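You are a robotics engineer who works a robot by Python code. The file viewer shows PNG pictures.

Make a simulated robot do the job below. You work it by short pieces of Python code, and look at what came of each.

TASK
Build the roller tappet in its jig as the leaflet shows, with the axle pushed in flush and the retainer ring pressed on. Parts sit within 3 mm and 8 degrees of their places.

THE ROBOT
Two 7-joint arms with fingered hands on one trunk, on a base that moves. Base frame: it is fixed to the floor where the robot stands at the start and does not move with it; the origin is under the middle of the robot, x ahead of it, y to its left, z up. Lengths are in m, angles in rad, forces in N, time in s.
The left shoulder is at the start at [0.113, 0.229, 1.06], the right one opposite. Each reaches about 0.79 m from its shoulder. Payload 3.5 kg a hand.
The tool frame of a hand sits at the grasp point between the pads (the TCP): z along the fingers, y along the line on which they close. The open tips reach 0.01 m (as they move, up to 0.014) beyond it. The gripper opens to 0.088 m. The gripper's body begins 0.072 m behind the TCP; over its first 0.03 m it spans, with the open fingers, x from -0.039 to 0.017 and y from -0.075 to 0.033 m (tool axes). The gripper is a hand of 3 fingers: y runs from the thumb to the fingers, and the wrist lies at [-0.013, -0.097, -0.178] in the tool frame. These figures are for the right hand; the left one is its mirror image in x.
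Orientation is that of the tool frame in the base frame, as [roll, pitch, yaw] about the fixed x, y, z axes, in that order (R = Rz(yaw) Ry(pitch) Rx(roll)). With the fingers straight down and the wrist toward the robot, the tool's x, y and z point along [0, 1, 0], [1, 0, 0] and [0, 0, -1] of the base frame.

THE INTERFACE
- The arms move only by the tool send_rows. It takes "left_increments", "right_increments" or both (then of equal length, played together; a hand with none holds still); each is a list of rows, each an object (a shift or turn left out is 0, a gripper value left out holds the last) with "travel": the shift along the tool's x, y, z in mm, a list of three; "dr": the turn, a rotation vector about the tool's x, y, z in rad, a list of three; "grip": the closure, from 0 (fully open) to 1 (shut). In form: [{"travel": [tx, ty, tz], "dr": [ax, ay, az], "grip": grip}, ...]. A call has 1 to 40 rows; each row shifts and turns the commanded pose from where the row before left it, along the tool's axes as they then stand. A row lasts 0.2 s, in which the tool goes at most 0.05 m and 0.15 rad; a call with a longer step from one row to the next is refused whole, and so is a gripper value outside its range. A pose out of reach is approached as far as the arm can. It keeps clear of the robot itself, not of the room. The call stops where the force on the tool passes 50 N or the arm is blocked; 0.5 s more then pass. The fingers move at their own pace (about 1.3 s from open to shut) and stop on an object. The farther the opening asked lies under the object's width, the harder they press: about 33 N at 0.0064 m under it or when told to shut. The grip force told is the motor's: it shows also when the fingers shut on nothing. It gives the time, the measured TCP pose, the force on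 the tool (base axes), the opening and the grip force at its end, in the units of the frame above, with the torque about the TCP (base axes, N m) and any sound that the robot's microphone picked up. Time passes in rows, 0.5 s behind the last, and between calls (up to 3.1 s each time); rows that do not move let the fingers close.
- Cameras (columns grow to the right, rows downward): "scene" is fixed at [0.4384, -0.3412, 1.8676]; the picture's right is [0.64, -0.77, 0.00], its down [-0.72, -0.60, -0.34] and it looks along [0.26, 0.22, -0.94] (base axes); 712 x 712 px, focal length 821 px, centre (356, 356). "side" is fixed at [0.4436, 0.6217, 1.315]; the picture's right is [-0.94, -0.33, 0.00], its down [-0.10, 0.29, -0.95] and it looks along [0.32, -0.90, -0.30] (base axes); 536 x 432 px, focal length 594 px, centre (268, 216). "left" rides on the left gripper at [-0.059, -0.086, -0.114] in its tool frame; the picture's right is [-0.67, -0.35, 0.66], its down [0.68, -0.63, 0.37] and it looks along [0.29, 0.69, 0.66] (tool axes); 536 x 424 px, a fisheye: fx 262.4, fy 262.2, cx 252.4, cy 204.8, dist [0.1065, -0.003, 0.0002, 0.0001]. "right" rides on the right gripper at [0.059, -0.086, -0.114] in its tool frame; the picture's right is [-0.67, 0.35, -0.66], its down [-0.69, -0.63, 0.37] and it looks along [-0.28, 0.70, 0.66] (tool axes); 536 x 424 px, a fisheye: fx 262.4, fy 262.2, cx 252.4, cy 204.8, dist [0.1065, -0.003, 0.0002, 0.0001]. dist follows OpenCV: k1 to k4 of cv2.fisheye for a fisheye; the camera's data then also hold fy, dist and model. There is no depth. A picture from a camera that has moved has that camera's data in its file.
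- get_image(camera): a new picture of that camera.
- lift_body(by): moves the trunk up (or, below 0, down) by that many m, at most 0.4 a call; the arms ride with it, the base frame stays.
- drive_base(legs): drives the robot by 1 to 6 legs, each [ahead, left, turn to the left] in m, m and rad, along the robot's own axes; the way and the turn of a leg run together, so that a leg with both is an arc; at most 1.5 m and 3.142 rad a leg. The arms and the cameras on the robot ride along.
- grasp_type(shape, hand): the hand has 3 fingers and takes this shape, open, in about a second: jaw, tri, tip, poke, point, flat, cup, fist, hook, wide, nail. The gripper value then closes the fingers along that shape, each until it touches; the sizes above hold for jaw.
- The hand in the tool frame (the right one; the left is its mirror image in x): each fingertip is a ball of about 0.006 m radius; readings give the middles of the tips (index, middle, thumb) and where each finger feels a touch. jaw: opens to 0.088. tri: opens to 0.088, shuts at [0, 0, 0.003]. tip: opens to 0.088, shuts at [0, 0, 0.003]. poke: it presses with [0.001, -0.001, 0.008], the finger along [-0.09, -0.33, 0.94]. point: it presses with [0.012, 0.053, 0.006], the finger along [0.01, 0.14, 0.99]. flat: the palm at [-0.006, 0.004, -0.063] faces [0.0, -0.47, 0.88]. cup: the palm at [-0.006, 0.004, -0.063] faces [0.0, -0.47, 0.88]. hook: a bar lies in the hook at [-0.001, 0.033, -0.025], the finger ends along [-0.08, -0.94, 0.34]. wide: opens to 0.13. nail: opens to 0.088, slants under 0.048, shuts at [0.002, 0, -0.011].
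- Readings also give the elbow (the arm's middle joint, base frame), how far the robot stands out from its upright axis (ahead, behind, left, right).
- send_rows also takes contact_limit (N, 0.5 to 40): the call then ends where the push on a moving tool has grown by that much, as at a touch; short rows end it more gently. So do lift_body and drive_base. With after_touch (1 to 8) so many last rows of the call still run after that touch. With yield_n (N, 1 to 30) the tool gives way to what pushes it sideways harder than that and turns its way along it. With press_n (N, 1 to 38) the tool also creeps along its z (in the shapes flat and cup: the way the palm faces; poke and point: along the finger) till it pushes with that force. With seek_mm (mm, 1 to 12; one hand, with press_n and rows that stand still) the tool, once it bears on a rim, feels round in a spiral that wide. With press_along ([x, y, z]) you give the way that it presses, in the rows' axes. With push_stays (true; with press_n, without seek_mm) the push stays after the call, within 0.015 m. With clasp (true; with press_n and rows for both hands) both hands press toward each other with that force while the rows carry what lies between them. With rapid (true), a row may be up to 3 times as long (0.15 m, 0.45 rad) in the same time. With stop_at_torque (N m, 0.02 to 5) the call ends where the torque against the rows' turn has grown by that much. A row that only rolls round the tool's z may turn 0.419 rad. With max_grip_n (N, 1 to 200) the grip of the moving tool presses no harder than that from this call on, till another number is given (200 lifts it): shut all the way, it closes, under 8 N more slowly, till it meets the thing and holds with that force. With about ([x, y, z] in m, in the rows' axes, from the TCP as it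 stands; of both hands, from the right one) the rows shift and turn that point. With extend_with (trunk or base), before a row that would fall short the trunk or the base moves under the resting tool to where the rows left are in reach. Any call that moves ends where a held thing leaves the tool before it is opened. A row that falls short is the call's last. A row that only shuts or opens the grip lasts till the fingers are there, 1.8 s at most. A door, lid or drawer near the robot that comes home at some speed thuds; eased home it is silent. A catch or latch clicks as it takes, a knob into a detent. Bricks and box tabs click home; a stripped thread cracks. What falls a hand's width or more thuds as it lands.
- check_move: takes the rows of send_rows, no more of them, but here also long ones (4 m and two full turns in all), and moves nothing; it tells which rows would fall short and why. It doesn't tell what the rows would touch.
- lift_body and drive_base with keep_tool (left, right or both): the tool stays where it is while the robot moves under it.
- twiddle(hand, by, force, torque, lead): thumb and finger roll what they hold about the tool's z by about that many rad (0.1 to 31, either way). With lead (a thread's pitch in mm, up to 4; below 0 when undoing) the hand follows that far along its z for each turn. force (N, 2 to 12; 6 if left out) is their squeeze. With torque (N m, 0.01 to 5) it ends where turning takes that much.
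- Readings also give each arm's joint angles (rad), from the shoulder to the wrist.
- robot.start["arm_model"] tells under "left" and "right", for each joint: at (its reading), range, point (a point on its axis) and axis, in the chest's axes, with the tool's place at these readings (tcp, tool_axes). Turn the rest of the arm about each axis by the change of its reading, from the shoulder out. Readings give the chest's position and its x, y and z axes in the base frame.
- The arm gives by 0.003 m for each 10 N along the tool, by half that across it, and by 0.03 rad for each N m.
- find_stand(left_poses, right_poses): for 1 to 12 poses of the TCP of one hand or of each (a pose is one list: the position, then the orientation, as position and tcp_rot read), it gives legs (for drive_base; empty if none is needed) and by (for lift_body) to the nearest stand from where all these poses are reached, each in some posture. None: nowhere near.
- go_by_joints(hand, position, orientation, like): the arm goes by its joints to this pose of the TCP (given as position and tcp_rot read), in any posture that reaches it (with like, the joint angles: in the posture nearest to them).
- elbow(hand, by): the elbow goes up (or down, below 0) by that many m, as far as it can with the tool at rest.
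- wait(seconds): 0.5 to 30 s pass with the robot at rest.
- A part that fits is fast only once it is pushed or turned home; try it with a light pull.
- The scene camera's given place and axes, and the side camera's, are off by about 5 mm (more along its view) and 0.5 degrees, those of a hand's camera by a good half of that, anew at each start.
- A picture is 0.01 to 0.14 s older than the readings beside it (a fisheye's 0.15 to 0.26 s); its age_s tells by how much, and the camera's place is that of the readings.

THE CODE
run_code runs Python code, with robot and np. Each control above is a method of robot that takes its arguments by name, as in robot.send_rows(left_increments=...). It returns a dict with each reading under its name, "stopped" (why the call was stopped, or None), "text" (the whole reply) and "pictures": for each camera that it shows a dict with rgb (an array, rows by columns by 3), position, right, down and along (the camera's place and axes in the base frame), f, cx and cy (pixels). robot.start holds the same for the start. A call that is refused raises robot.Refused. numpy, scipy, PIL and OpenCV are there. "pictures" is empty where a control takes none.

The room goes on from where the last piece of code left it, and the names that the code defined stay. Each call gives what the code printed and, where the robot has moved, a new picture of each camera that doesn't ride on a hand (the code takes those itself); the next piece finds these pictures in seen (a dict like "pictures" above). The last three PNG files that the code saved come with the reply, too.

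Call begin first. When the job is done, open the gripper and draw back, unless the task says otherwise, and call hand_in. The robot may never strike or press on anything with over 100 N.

Request:
begin()

```text
The code runs in /workdir/runs/start0.
t: 0.0
left_position: [0.4678, -0.0034, 1.1835]
left_tcp_rot: [-3.139, -0.003, 1.57]
left_contact_force: [-0.6, -0.4, 0.2]
left_moment: [0.02, -0.03, 0.0]
left_grip_width: 0.0879
left_finger_force: 0.1
left_shape: jaw
left_fingertips: [[-0.0047, 0.0486, 0.0024], [0.0086, 0.0502, 0.0028], [-0.0002, -0.0502, 0.0004]]
left_joint angles: [2.637, 0.838, -1.381, 1.6, 2.44, -2.037, 2.025]
left_elbow: [0.3126, 0.2832, 1.2825]
right_position: [0.4416, -0.3687, 1.2131]
right_tcp_rot: [-3.14, -0.002, 1.57]
right_contact_force: [-0.3, -0.1, 0.1]
right_moment: [-0.01, -0.01, 0.02]
right_grip_width: 0.0876
right_finger_force: 0.1
right_shape: jaw
right_fingertips: [[0.0046, 0.0487, 0.0028], [-0.0092, 0.0498, 0.0027], [-0.0002, -0.0499, 0.0015]]
right_joint angles: [2.033, 1.684, -0.681, 1.677, 2.693, -2.508, 1.548]
right_elbow: [0.2109, -0.4973, 1.1678]
trunk travel left (down, up): [-0.125, 0.33]
robot x, y, heading: [0.0014, -0.0019, -0.001]
stands out: [0.532, 0.238, 0.338, 0.563]
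chest position: [0.058, -0.0014, 1.0385]
chest axes: [[0.9585, 0.0004, -0.2849], [0.0, 1.0, 0.0013], [0.2849, -0.0013, 0.9585]]
at 0 s; pictures: scene, side
```

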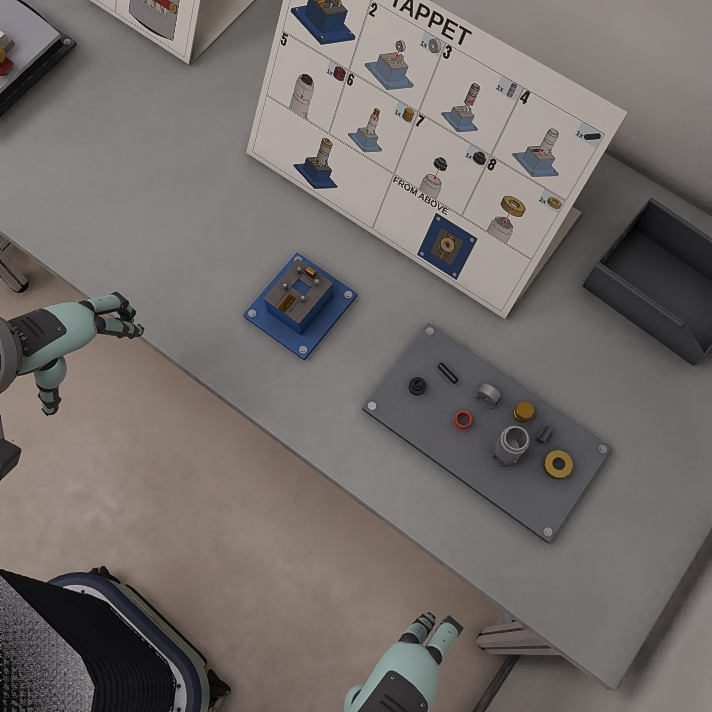

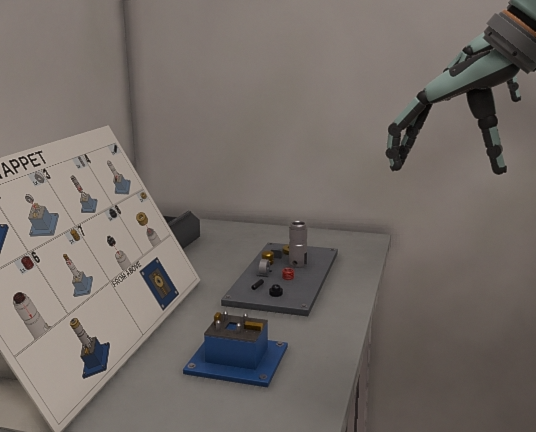

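```python
from PIL import Image
import cv2, json
print({k:(v if k not in('pictures','arm_model','text') else '..') for k,v in robot.start.items()})
print(robot.start['arm_model'])
P={}
for c in ['scene','side','left','right']:
    r=robot.get_image(camera=c)
    P[c]=r['pictures'][c]
    print(c,{k:v for k,v in P[c].items() if k!='rgb'})
def crop(p,x0,y0,x1,y1,s,name):
    im=Image.fromarray(p['rgb'] if isinstance(p,dict) else p).crop((x0,y0,x1,y1))
    im=im.resize((int(im.width*s),int(im.height*s)),Image.LANCZOS); im.save(name)
crop(P['scene'],240,0,640,330,3,'a.png')
Image.fromarray(np.hstack([P['left']['rgb'],P['right']['rgb']])).save('b.png')
crop(P['scene'],230,230,630,560,3,'c.png')
```

```text
{'stopped': None, 'text': '..', 't': 0.0, 'left_position': [0.4678, -0.0034, 1.1835], 'left_tcp_rot': [-3.139, -0.003, 1.57], 'left_contact_force': [-0.6, -0.4, 0.2], 'left_moment': [0.02, -0.03, 0.0], 'left_grip_width': 0.0879, 'left_finger_force': 0.1, 'left_shape': 'jaw', 'left_fingertips': [[-0.0047, 0.0486, 0.0024], [0.0086, 0.0502, 0.0028], [-0.0002, -0.0502, 0.0004]], 'left_joint angles': [2.637, 0.838, -1.381, 1.6, 2.44, -2.037, 2.025], 'left_elbow': [0.3126, 0.2832, 1.2825], 'right_position': [0.4416, -0.3687, 1.2131], 'right_tcp_rot': [-3.14, -0.002, 1.57], 'right_contact_force': [-0.3, -0.1, 0.1], 'right_moment': [-0.01, -0.01, 0.02], 'right_grip_width': 0.0876, 'right_finger_force': 0.1, 'right_shape': 'jaw', 'right_fingertips': [[0.0046, 0.0487, 0.0028], [-0.0092, 0.0498, 0.0027], [-0.0002, -0.0499, 0.0015]], 'right_joint angles': [2.033, 1.684, -0.681, 1.677, 2.693, -2.508, 1.548], 'right_elbow': [0.2109, -0.4973, 1.1678], 'trunk travel left (down, up)': [-0.125, 0.33], 'robot x, y, heading': [0.0014, -0.0019, -0.001], 'stands out': [0.532, 0.238, 0.338, 0.563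], 'chest position': [0.058, -0.0014, 1.0385], 'chest axes': [[0.9585, 0.0004, -0.2849], [0.0, 1.0, 0.0013], [0.2849, -0.0013, 0.9585]], 'pictures': '..', 'arm_model': '..'}
{'left': {'at': [2.63737, 0.83723, -1.38056, 1.59959, 2.44049, -2.03645, 2.02388], 'range': [[-1.15192, 2.96706], [-0.40143, 2.56563], [-2.56563, 2.56563], [0.03491, 2.51327], [-2.86234, 2.86234], [-2.86234, 2.86234], [-3.00197, 3.00197]], 'point': [[0.036, 0.1744, 0.0002], [0.0455, 0.2307, 0.0358], [0.0827, 0.2549, 0.1145], [0.1717, 0.2835, 0.3056], [0.1895, 0.2017, 0.3524], [0.202, 0.0132, 0.3981], [0.2463, 0.0131, 0.3655]], 'axis': [[0.0007, -0.9557, -0.2943], [-0.8773, -0.1419, 0.4585], [-0.4119, -0.2676, -0.871], [0.908, -0.0409, -0.4169], [-0.0641, 0.97, -0.2347], [-0.8641, 0.3782, -0.332], [-0.806, 0.0008, 0.592]], 'slides': [False, False, False, False, False, False, False], 'tcp': [0.3459, 0.0003, 0.2556], 'tool_axes': [[-0.0003, 1.0, -0.0018], [0.9578, 0.0008, 0.2874], [0.2874, -0.0016, -0.9578]]}, 'right': {'at': [2.03296, 1.68354, -0.68085, 1.67761, 2.69392, -2.50751, 1.54741], 'range': [[-1.15192, 2.96706], [-0.40143, 2.56563], [-2.56563, 2.56563], [0.03491, 2.51327], [-2.86234, 2.86234], [-2.86234, 2.86234], [-3.00197, 3.00197]], 'point': [[0.0358, -0.1717, 0.0006], [0.0535, -0.2305, 0.0283], [0.0684, -0.3131, 0.0618], [0.1091, -0.4941, 0.1659], [0.1314, -0.4738, 0.257], [0.1674, -0.3776, 0.422], [0.2117, -0.3777, 0.3894]], 'axis': [[-0.0014, -0.955, 0.2967], [0.4489, -0.2658, -0.8531], [0.1649, -0.9137, 0.3714], [-0.965, -0.0715, 0.2523], [0.1853, 0.4951, 0.8488], [0.9155, -0.0211, 0.4017], [0.806, -0.0016, -0.5919]], 'slides': [False, False, False, False, False, False, False], 'tcp': [0.3113, -0.3652, 0.2795], 'tool_axes': [[0.0013, 1.0, -0.001], [0.9578, -0.001, 0.2875], [0.2875, -0.0013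, -0.9578]]}}
scene {'position': array([ 0.4384, -0.3412,  1.8676]), 'right': array([ 0.6407, -0.7678,  0.    ]), 'down': array([-0.7214, -0.6019, -0.3425]), 'along': array([ 0.263 ,  0.2194, -0.9395]), 'f': 820.7, 'cx': 356.0, 'cy': 356.0, 'age_s': 0.114}
side {'position': array([0.4436, 0.6217, 1.315 ]), 'right': array([-0.9425, -0.3342,  0.    ]), 'down': array([-0.1012,  0.2855, -0.953 ]), 'along': array([ 0.3185, -0.8982, -0.3029]), 'f': 593.5, 'cx': 268.0, 'cy': 216.0, 'age_s': 0.122}
left {'position': array([ 0.3833, -0.0618,  1.2967]), 'right': array([-0.348 , -0.6699, -0.6559]), 'down': array([-0.6305,  0.685 , -0.3651]), 'along': array([ 0.6939,  0.2865, -0.6607]), 'f': 262.4, 'cx': 252.4, 'cy': 204.8, 'fy': 262.2, 'dist': array([ 1.065e-01, -3.000e-03,  2.000e-04,  1.000e-04]), 'model': 'fisheye', 'age_s': 0.161}
right {'position': array([ 0.3558, -0.3104,  1.3272]), 'right': array([ 0.3476, -0.6724,  0.6535]), 'down': array([-0.6319, -0.6829, -0.3664]), 'along': array([ 0.6927, -0.2856, -0.6622]), 'f': 262.4, 'cx': 252.4, 'cy': 204.8, 'fy': 262.2, 'dist': array([ 1.065e-01, -3.000e-03,  2.000e-04,  1.000e-04]), 'model': 'fisheye', 'age_s': 0.192}
at 0 s; pictures: a.png, b.png, c.png
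```

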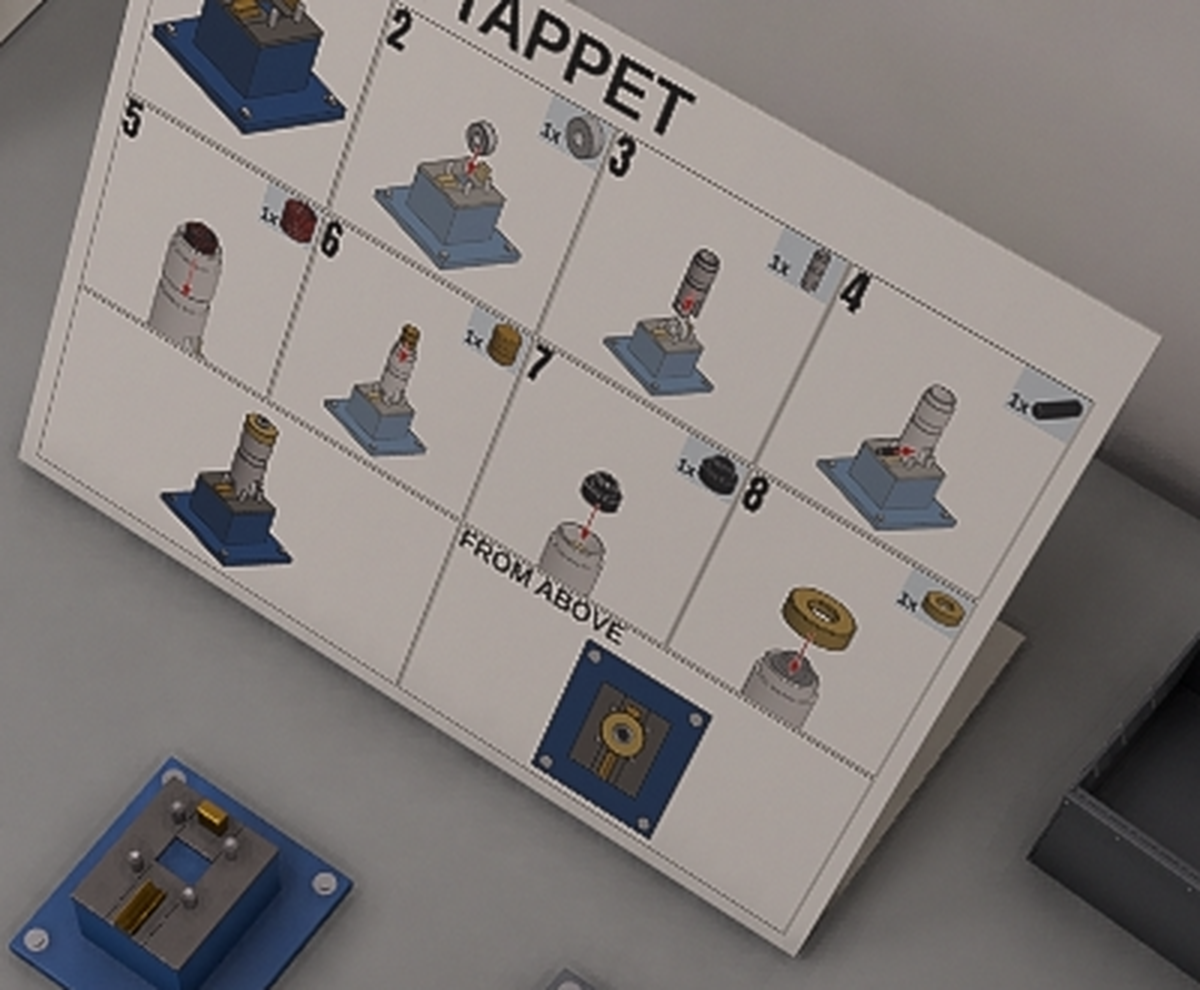

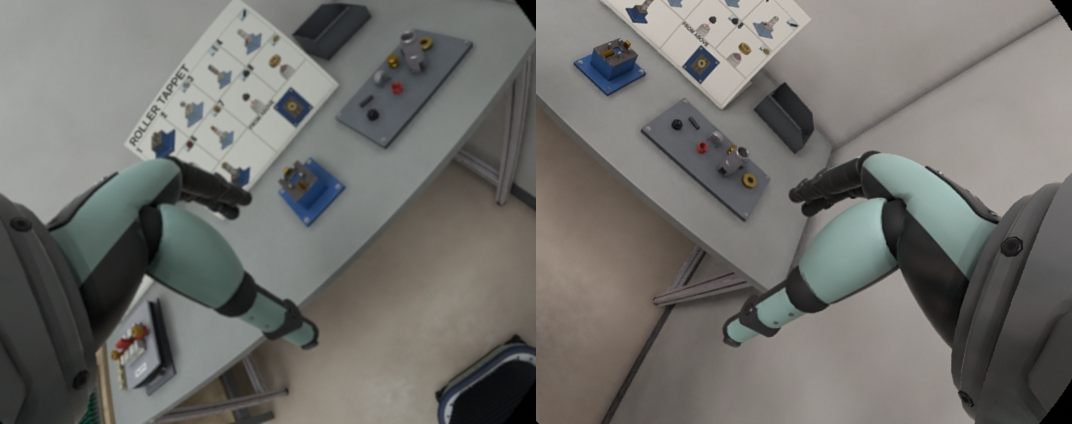

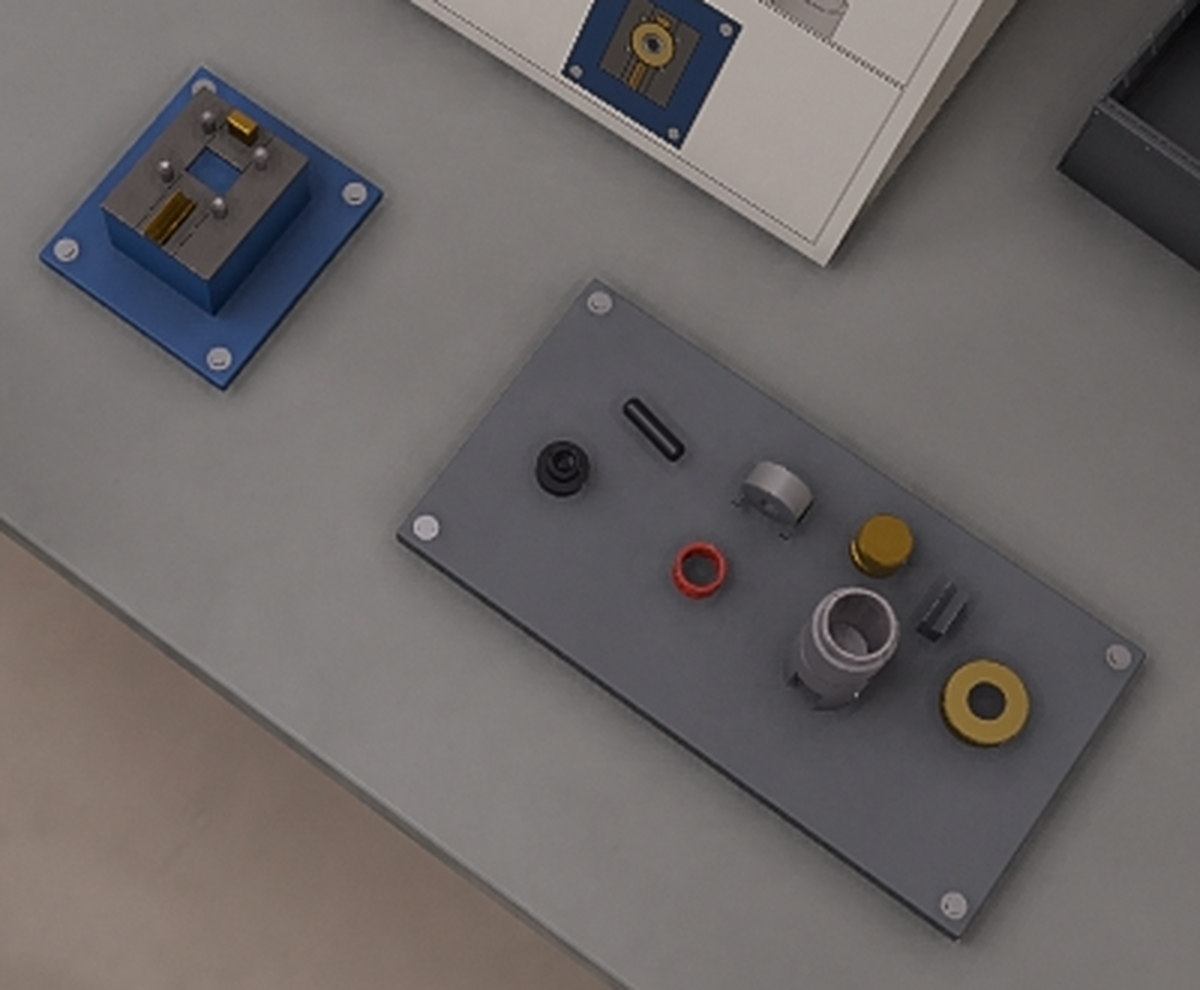

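```python
from scipy.spatial.transform import Rotation as Rot
def ray(p,u,v):
    if p.get('model')=='fisheye':
        K=np.array([[p['f'],0,p['cx']],[0,p['fy'],p['cy']],[0,0,1.]])
        x=(u-p['cx'])/p['f']; y=(v-p['cy'])/p['fy']; td=np.hypot(x,y); k=p['dist']; t=td
        for _ in range(20):
            f=t*(1+k[0]*t**2+k[1]*t**4+k[2]*t**6+k[3]*t**8)-td
            t-=f/(1+3*k[0]*t**2+5*k[1]*t**4+7*k[2]*t**6+9*k[3]*t**8)
        s=np.sin(t)/max(td,1e-9)
        d=p['right']*x*s+p['down']*y*s+p['along']*np.cos(t)
    else:
        d=p['right']*(u-p['cx'])/p['f']+p['down']*(v-p['cy'])/p['f']+p['along']
    return np.array(p['position']),d/np.linalg.norm(d)
def proj(p,X):
    X=np.asarray(X,float); d=X-p['position']
    x=d@p['right'];y=d@p['down'];z=d@p['along']
    if p.get('model')=='fisheye':
        r=np.hypot(x,y);t=np.arctan2(r,z);k=p['dist']
        td=t*(1+k[0]*t**2+k[1]*t**4+k[2]*t**6+k[3]*t**8)
        s=td/np.maximum(r,1e-12)
        return np.stack([p['cx']+p['f']*x*s,p['cy']+p['fy']*y*s],-1)
    return np.stack([p['cx']+p['f']*x/z,p['cy']+p['f']*y/z],-1)
def tri(obs):
    A=np.zeros((3,3));b=np.zeros(3);L=[]
    for p,u,v in obs:
        o,d=ray(p,u,v);M=np.eye(3)-np.outer(d,d);A+=M;b+=M@o;L.append((o,M))
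    X=np.linalg.solve(A,b)
    return X,[round(1000*float(np.linalg.norm(M@(X-o))),1) for o,M in L]
def onz(p,u,v,z):
    o,d=ray(p,u,v);return o+d*(z-o[2])/d[2]
np.set_printoptions(precision=4,suppress=True)
S=P['scene'];D=P['side']
def c2s(u,v): return 230+u/3-.5,230+v/3-.5
for n,a,b in [('jig bolt near-left',(66,248),(262,377)),('jig near right',(219,358),(279,345)),('jig far left',(204,88),(191,367)),('body top',(860,622),(298,223)),('socket',(564,460),(276,287)),('tray bolt',(426,527),(303,309)),('tray bolt2',(599,302),(229,301))]:
    print(n,tri([(S,*c2s(*a)),(D,*b)]))
crop(D,170,200,350,400,5,'a.png')
```

```text
jig bolt near-left (array([0.666 , 0.0234, 0.9045]), [2.4, 2.4])
jig near right (array([ 0.6708, -0.0588,  0.9033]), [1.8, 1.8])
jig far left (array([0.7608, 0.0288, 0.9022]), [2.6, 2.6])
body top (array([ 0.7255, -0.3319,  0.9864]), [0.1, 0.1])
socket (array([ 0.723, -0.2  ,  0.921]), [1.6, 1.6])
tray bolt (array([ 0.6696, -0.172 ,  0.9042]), [1.5, 1.5])
tray bolt2 (array([ 0.7916, -0.1654,  0.9018]), [3.2, 3.2])
at 0 s; pictures: a.png
```

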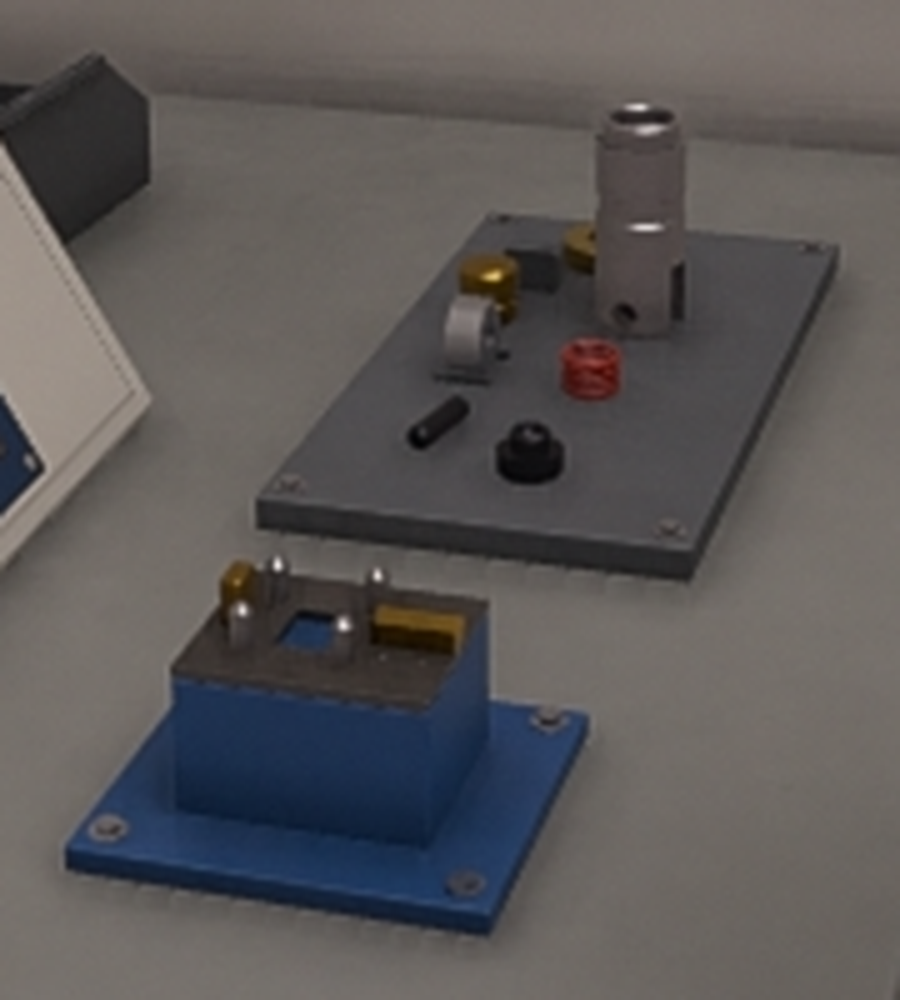

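```python
import pickle
ST={'r':robot.start}
def upd(r):
    if 'right_position' in r: ST['r']=r
    return r
def pose(h,r=None):
    r=r or ST['r']
    return np.array(r[h+'_position']),Rot.from_euler('xyz',r[h+'_tcp_rot']).as_matrix()
R0=np.array([[0,1,0],[1,0,0],[0,0,-1.]])
def Rz(a): return Rot.from_euler('z',a,degrees=True).as_matrix()
def Rx(a): return Rot.from_euler('x',a,degrees=True).as_matrix()
def Ry(a): return Rot.from_euler('y',a,degrees=True).as_matrix()
def mkrows(p0,Ra,p1,Rb,step=0.03,rstep=0.12,grip=None):
    rv=Rot.from_matrix(Ra.T@Rb).as_rotvec()
    n=int(max(1,np.ceil(np.linalg.norm(p1-p0)/step),np.ceil(np.linalg.norm(rv)/rstep)))
    rows=[];Rc=Ra.copy()
    for i in range(n):
        d=Rc.T@((p1-p0)/n)*1000
        row={'travel':[float(x) for x in d],'dr':[float(x) for x in rv/n]}
        if grip is not None: row['grip']=grip
        rows.append(row);Rc=Rc@Rot.from_rotvec(rv/n).as_matrix()
    return rows
def brief(h,r=None):
    r=r or ST['r']
    p,R=pose(h,r)
    print(h,'t',r['t'],'pos',p,'rot',r[h+'_tcp_rot'],'F',r[h+'_contact_force'],'M',r[h+'_moment'],'w',r[h+'_grip_width'],'gf',r[h+'_finger_force'],'stop',r['stopped'])
def send(h,rows,**kw):
    return upd(robot.send_rows(**{h+'_increments':rows},**kw))
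def move(h,p1,Rb=None,step=0.03,rstep=0.12,grip=None,quiet=False,**kw):
    p0,Ra=pose(h)
    if Rb is None: Rb=Ra
    rows=mkrows(p0,Ra,np.array(p1,float),Rb,step,rstep,grip)
    while rows:
        r=send(h,rows[:40],**kw); rows=rows[40:]
        if r['stopped']: break
    if not quiet: brief(h)
    return r
def chk(h,p1,Rb=None):
    p0,Ra=pose(h)
    if Rb is None: Rb=Ra
    return robot.check_move(**{h+'_increments':mkrows(p0,Ra,np.array(p1,float),Rb,0.05,0.15)})['text']
IM=[]
def snap(c):
    r=robot.get_image(camera=c); p=r['pictures'][c]; p['cam']=c
    if c in('left','right'):
        p['tp'],p['tR']=pose(c, r if c+'_position' in r else None)
    IM.append(p); p['id']=len(IM)-1
    return p
print(robot.get_image(camera='right').keys())
print(chk('right',[0.74,-0.33,1.06],R0))
r=move('right',[0.70,-0.33,1.08],R0)
print(r['text'])
upd(robot.wait(seconds=0.5));brief('right')
p=snap('right'); crop(p,0,0,536,424,2,'a.png')
```

```text
dict_keys(['stopped', 'text', 'taken', 'pictures'])
every row is in reach
right fingertips at the last pose, as now bent (base frame): [[0.788, -0.324, 1.061], [0.789, -0.338, 1.06], [0.689, -0.329, 1.062]]
right t 3.3 pos [ 0.698  -0.3291  1.0808] rot [-3.14, -0.002, 1.571] F [0.3, -1.3, 1.0] M [0.05, 0.0, 0.02] w 0.0877 gf 0.1 stop None
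t: 3.3
left_position: [0.4675, -0.0034, 1.1833]
left_tcp_rot: [-3.139, -0.003, 1.57]
left_contact_force: [0.0, 0.4, -0.4]
left_moment: [0.01, 0.02, 0.02]
left_grip_width: 0.0879
left_finger_force: 0.1
left_shape: jaw
left_fingertips: [[-0.0047, 0.0486, 0.0024], [0.0086, 0.0502, 0.0028], [-0.0002, -0.0502, 0.0004]]
left_joint angles: [2.635, 0.836, -1.382, 1.604, 2.44, -2.033, 2.026]
left_elbow: [0.3108, 0.2814, 1.2808]
right_position: [0.698, -0.3291, 1.0808]
right_tcp_rot: [-3.14, -0.002, 1.571]
right_contact_force: [0.3, -1.3, 1.0]
right_moment: [0.05, 0.0, 0.02]
right_grip_width: 0.0877
right_finger_force: 0.1
right_shape: jaw
right_fingertips: [[0.0046, 0.0487, 0.0028], [-0.0092, 0.0498, 0.0027], [-0.0002, -0.0499, 0.0015]]
right_joint angles: [1.74, 1.019, -0.55, 1.056, 1.705, -1.981, 0.923]
right_elbow: [0.3702, -0.3919, 1.0952]
right joints allow a turn about the tool's z of: [1.396, -0.698]
trunk travel left (down, up): [-0.125, 0.33]
robot x, y, heading: [0.0014, -0.0019, -0.001]
stands out: [0.762, 0.237, 0.338, 0.468]
chest position: [0.0589, -0.0024, 1.0402]
chest axes: [[0.9589, 0.0003, -0.2837], [0.0, 1.0, 0.001], [0.2837, -0.0009, 0.9589]]
right t 3.8 pos [ 0.6984 -0.3287  1.0809] rot [-3.14, -0.002, 1.571] F [-1.0, -0.1, 0.8] M [0.0, -0.01, -0.01] w 0.0877 gf 0.0 stop None
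at 4 s; pictures: scene, side, a.png
```

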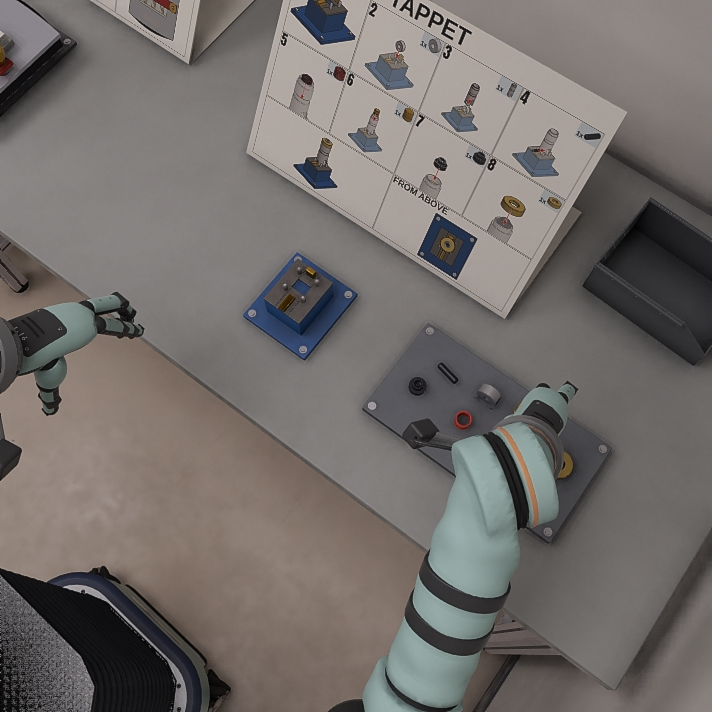

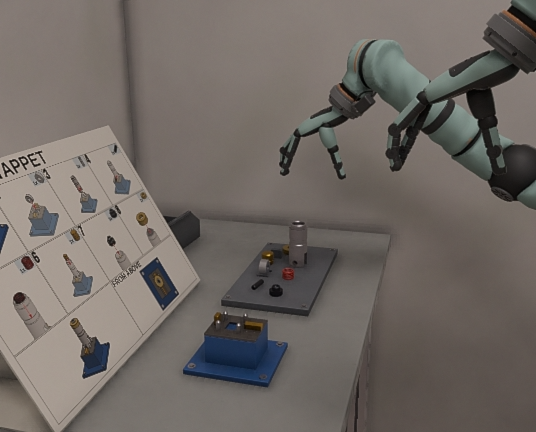

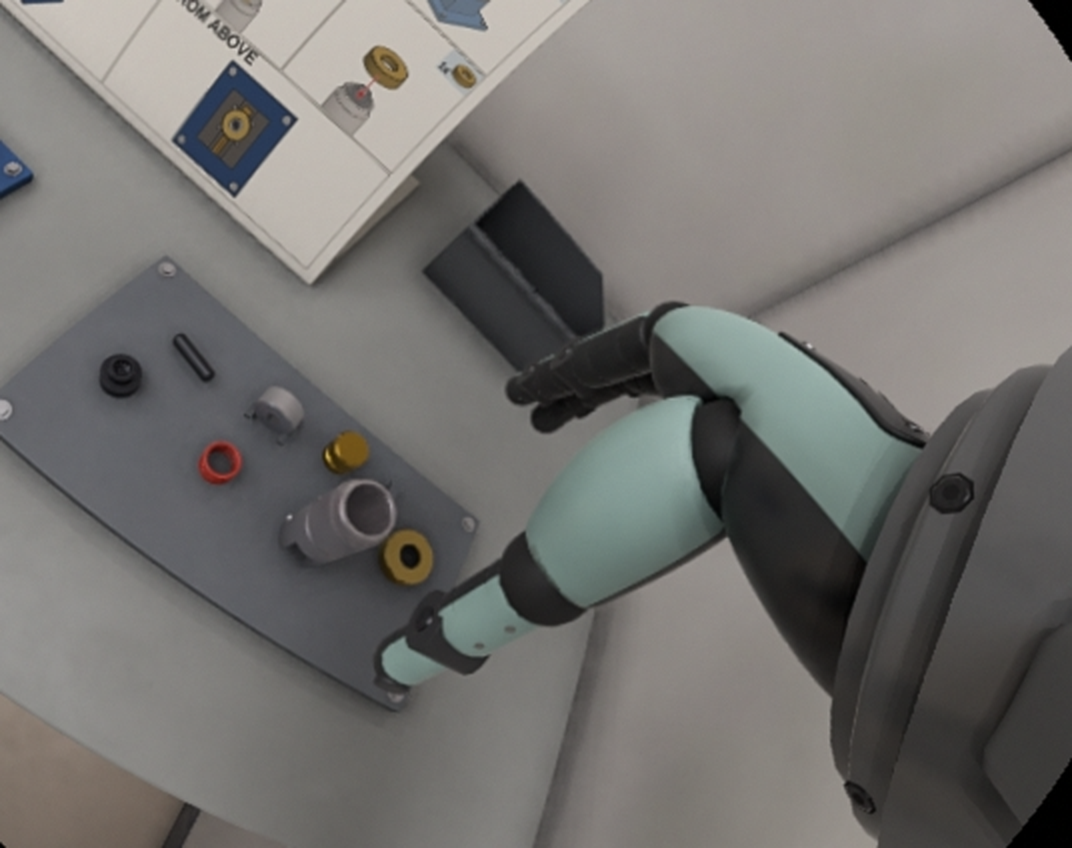

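```python
LB=tri([(S,247,153),(D,57,431)]);RB=tri([(S,506,318),(D,200,280)]);RT=tri([(S,626,113),(D,109,126)])
print(LB,RB,RT)
def rect(p,O,ex,ey,w,h,res,interp=cv2.INTER_CUBIC):
    us,vs=np.meshgrid(np.arange(int(w/res))*res,np.arange(int(h/res))*res)
    X=np.array(O)+us[...,None]*np.array(ex)+vs[...,None]*np.array(ey)
    uv=proj(p,X).astype(np.float32)
    return cv2.remap(p['rgb'],uv[...,0],uv[...,1],interp)
ex=RB[0]-LB[0];LW=np.linalg.norm(ex);ex/=LW;ey=RB[0]-RT[0];ey-=ex*(ey@ex);LH=np.linalg.norm(ey);ey/=LH
LO=LB[0]-ey*LH; Lex,Ley=ex,ey
print(LW,LH,LO,ex,ey)
Image.fromarray(rect(S,LO,ex,ey,LW,LH,0.00025)).save('a.png')
```

```text
(array([0.8397, 0.1896, 0.9011]), [1.6, 1.6]) (array([ 0.8711, -0.2293,  0.8989]), [0.9, 0.9]) (array([ 1.0209, -0.2181,  1.1585]), [0.7, 0.7])
0.42012633262620247 0.29989663409775963 [0.9896 0.1995 1.1606] [ 0.0748 -0.9972 -0.0052] [-0.5    -0.033  -0.8654]
at 4 s; pictures: a.png
```

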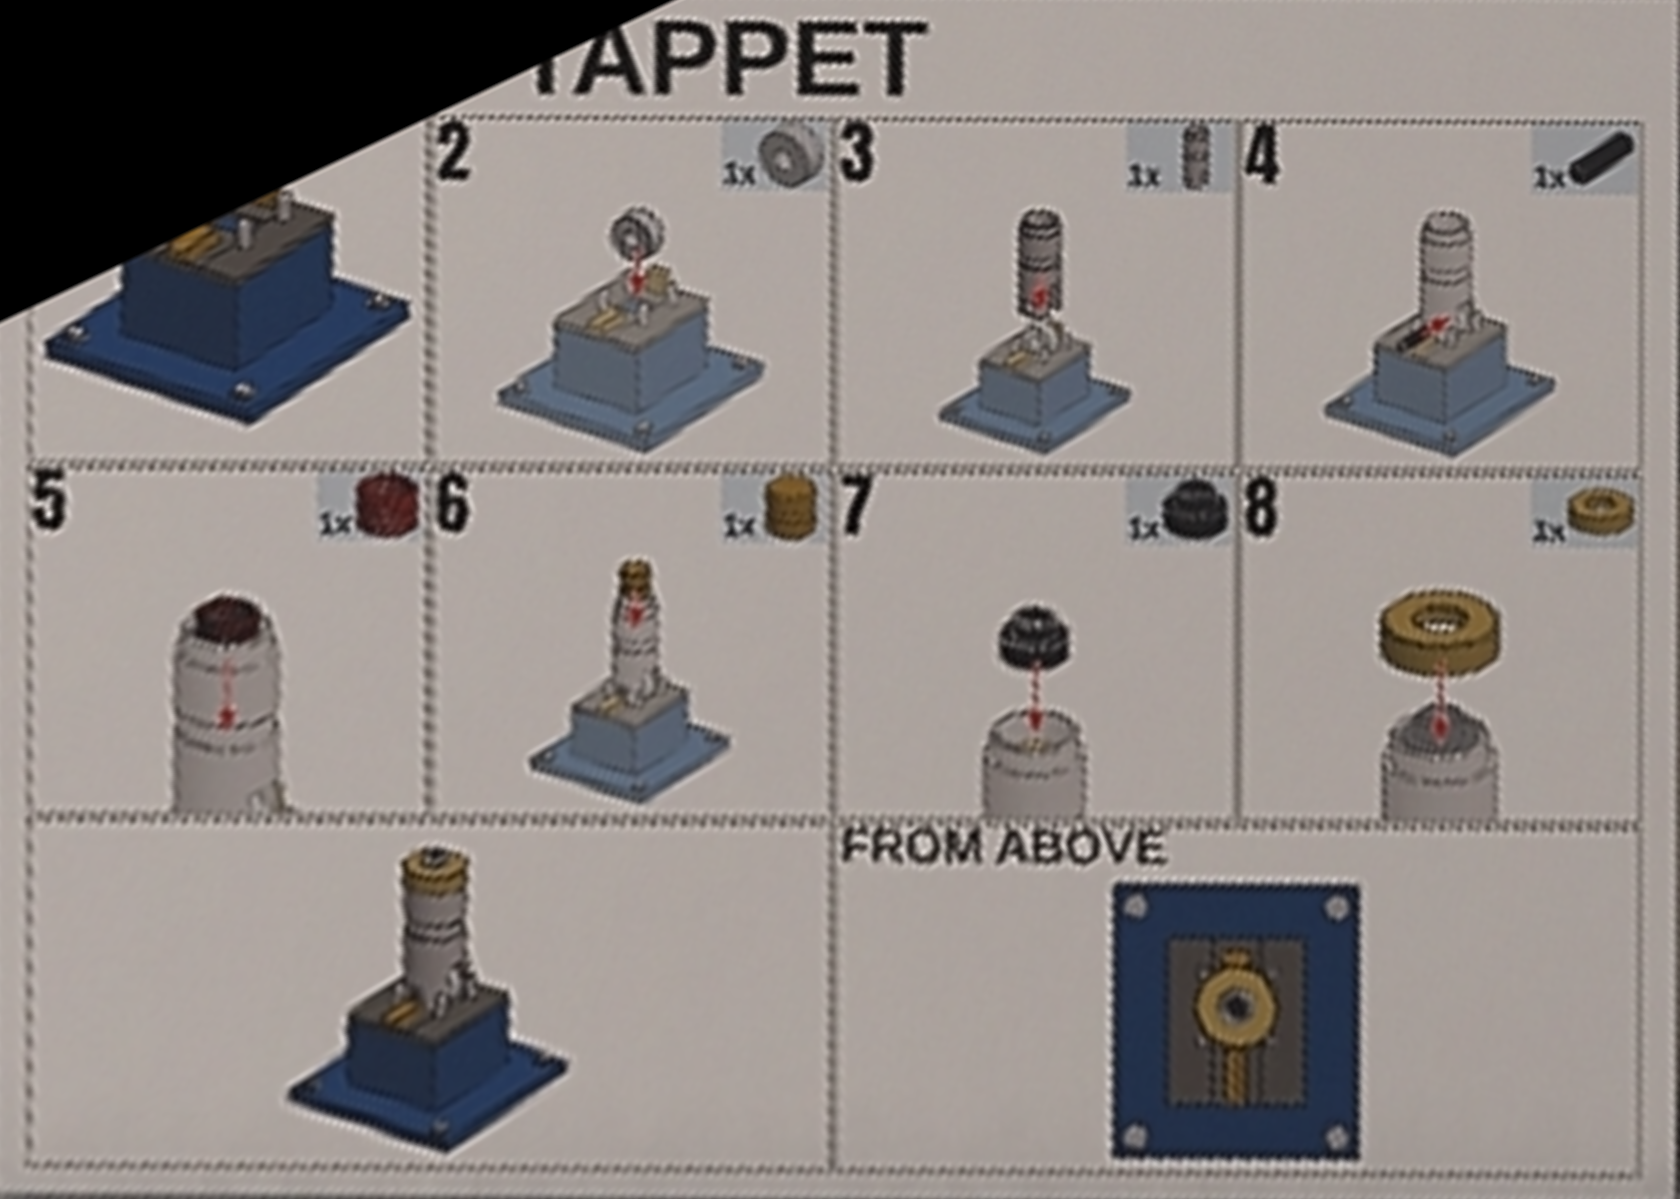

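```python
def settle(h='right',s=0.6):
    upd(robot.wait(seconds=s))
def view(h,p,R=None,**kw):
    r=move(h,p,R,quiet=True,**kw); settle(h); brief(h)
    return snap(h)
V=[]
V.append(view('right',[0.76,-0.38,1.03],R0))
V.append(view('right',[0.76,-0.28,1.03],R0))
V.append(view('right',[0.75,-0.22,0.99],R0))
crop(V[0],0,0,400,424,3,'a.png');crop(V[1],0,0,400,424,3,'b.png');crop(V[2],0,0,400,424,3,'c.png')
```

```text
right t 5.7 pos [ 0.7621 -0.3807  1.0323] rot [3.141, 0.004, 1.571] F [0.4, -1.0, 0.3] M [-0.01, -0.02, 0.01] w 0.0877 gf 0.1 stop None
right t 7.7 pos [ 0.7588 -0.2792  1.0313] rot [3.14, 0.003, 1.571] F [0.5, -1.5, 0.1] M [-0.02, -0.01, -0.04] w 0.0877 gf 0.0 stop None
right t 9.6 pos [ 0.7494 -0.2213  0.9873] rot [-3.138, -0.002, 1.571] F [0.5, -1.0, -0.1] M [0.04, -0.01, 0.0] w 0.0877 gf 0.0 stop None
at 10 s; pictures: scene, side, a.png, b.png, c.png
```

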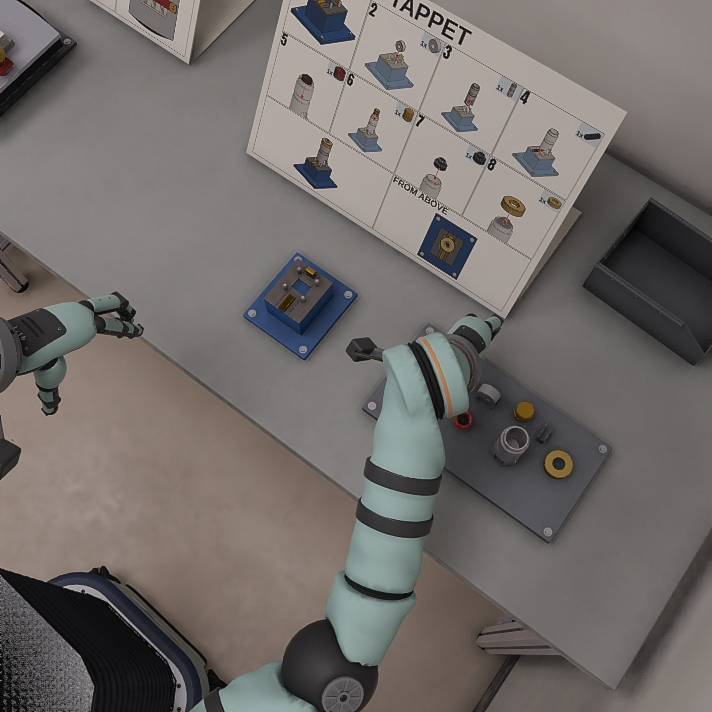

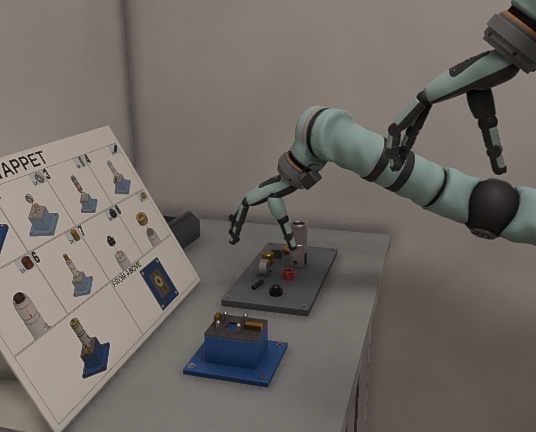

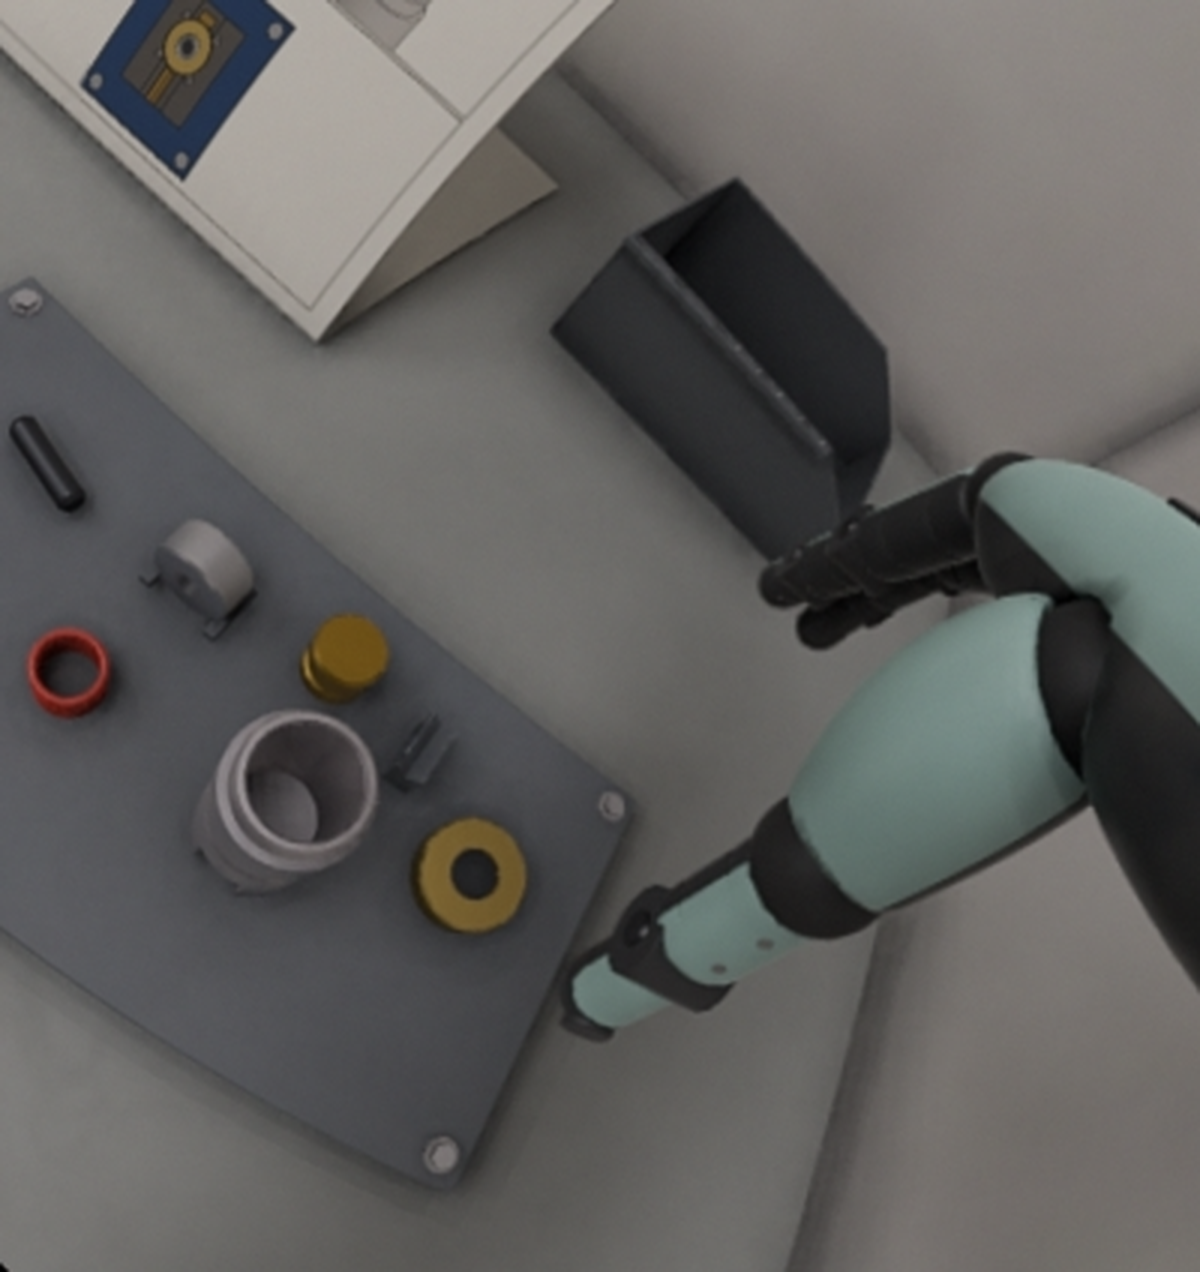

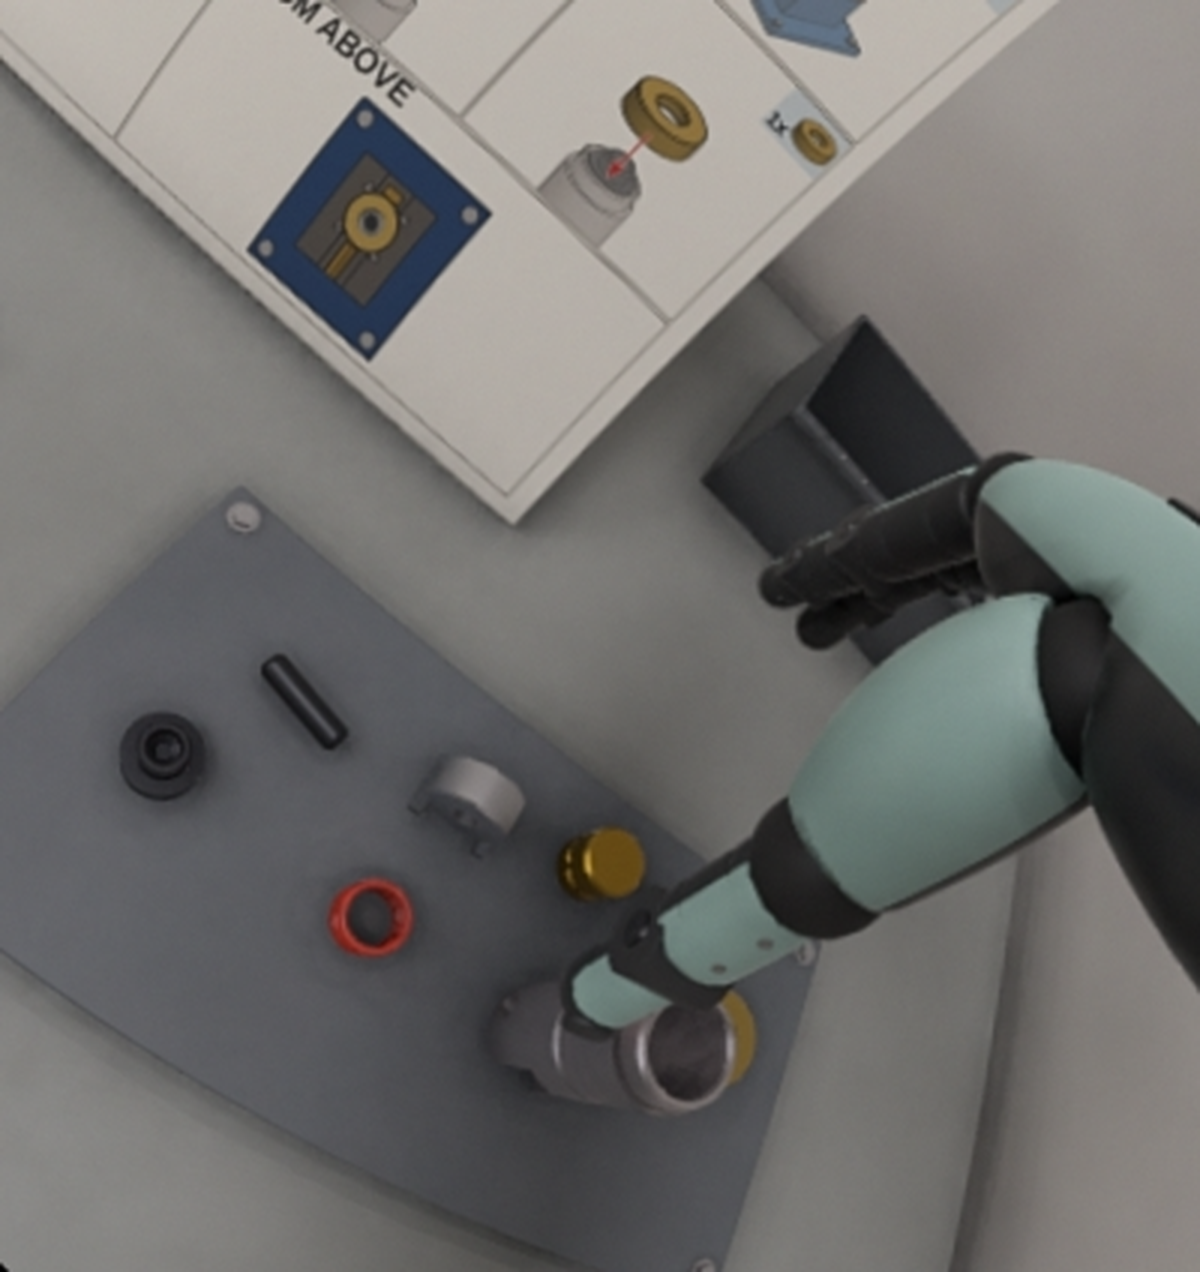

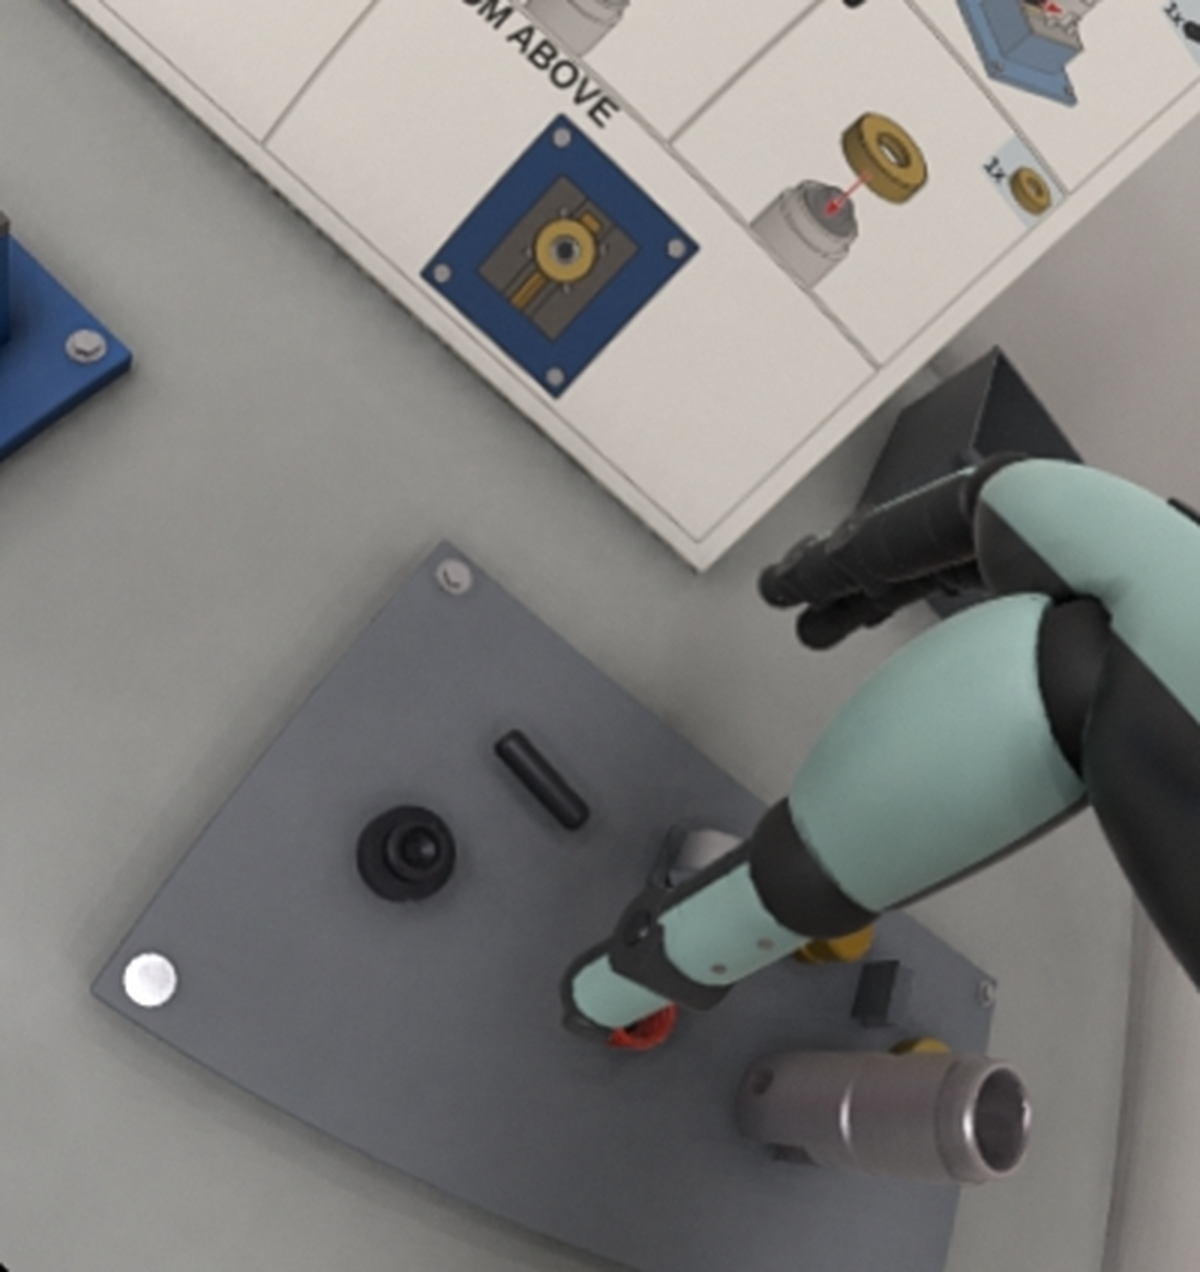

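```python
V.append(view('right',[0.75,-0.14,1.0],R0))
V.append(view('right',[0.745,-0.06,0.995],R0))
V.append(view('right',[0.70,-0.03,0.99],R0))
crop(V[3],0,0,400,424,3,'a.png');crop(V[4],0,0,400,424,3,'b.png');crop(V[5],0,0,400,424,3,'c.png')
```

```text
right t 11.3 pos [ 0.7499 -0.14    1.0028] rot [3.135, -0.002, 1.569] F [-0.5, -0.4, 0.0] M [0.01, -0.02, -0.01] w 0.0877 gf 0.0 stop None
right t 13.5 pos [ 0.7439 -0.0588  0.9961] rot [-3.139, 0.002, 1.568] F [0.5, 0.3, -0.3] M [0.02, -0.01, -0.04] w 0.0877 gf 0.0 stop None
right t 15.1 pos [ 0.7017 -0.0285  0.9886] rot [-3.14, -0.003, 1.577] F [0.3, -0.1, 0.4] M [0.01, -0.01, 0.02] w 0.0877 gf 0.1 stop None
at 15 s; pictures: scene, side, a.png, b.png, c.png
```

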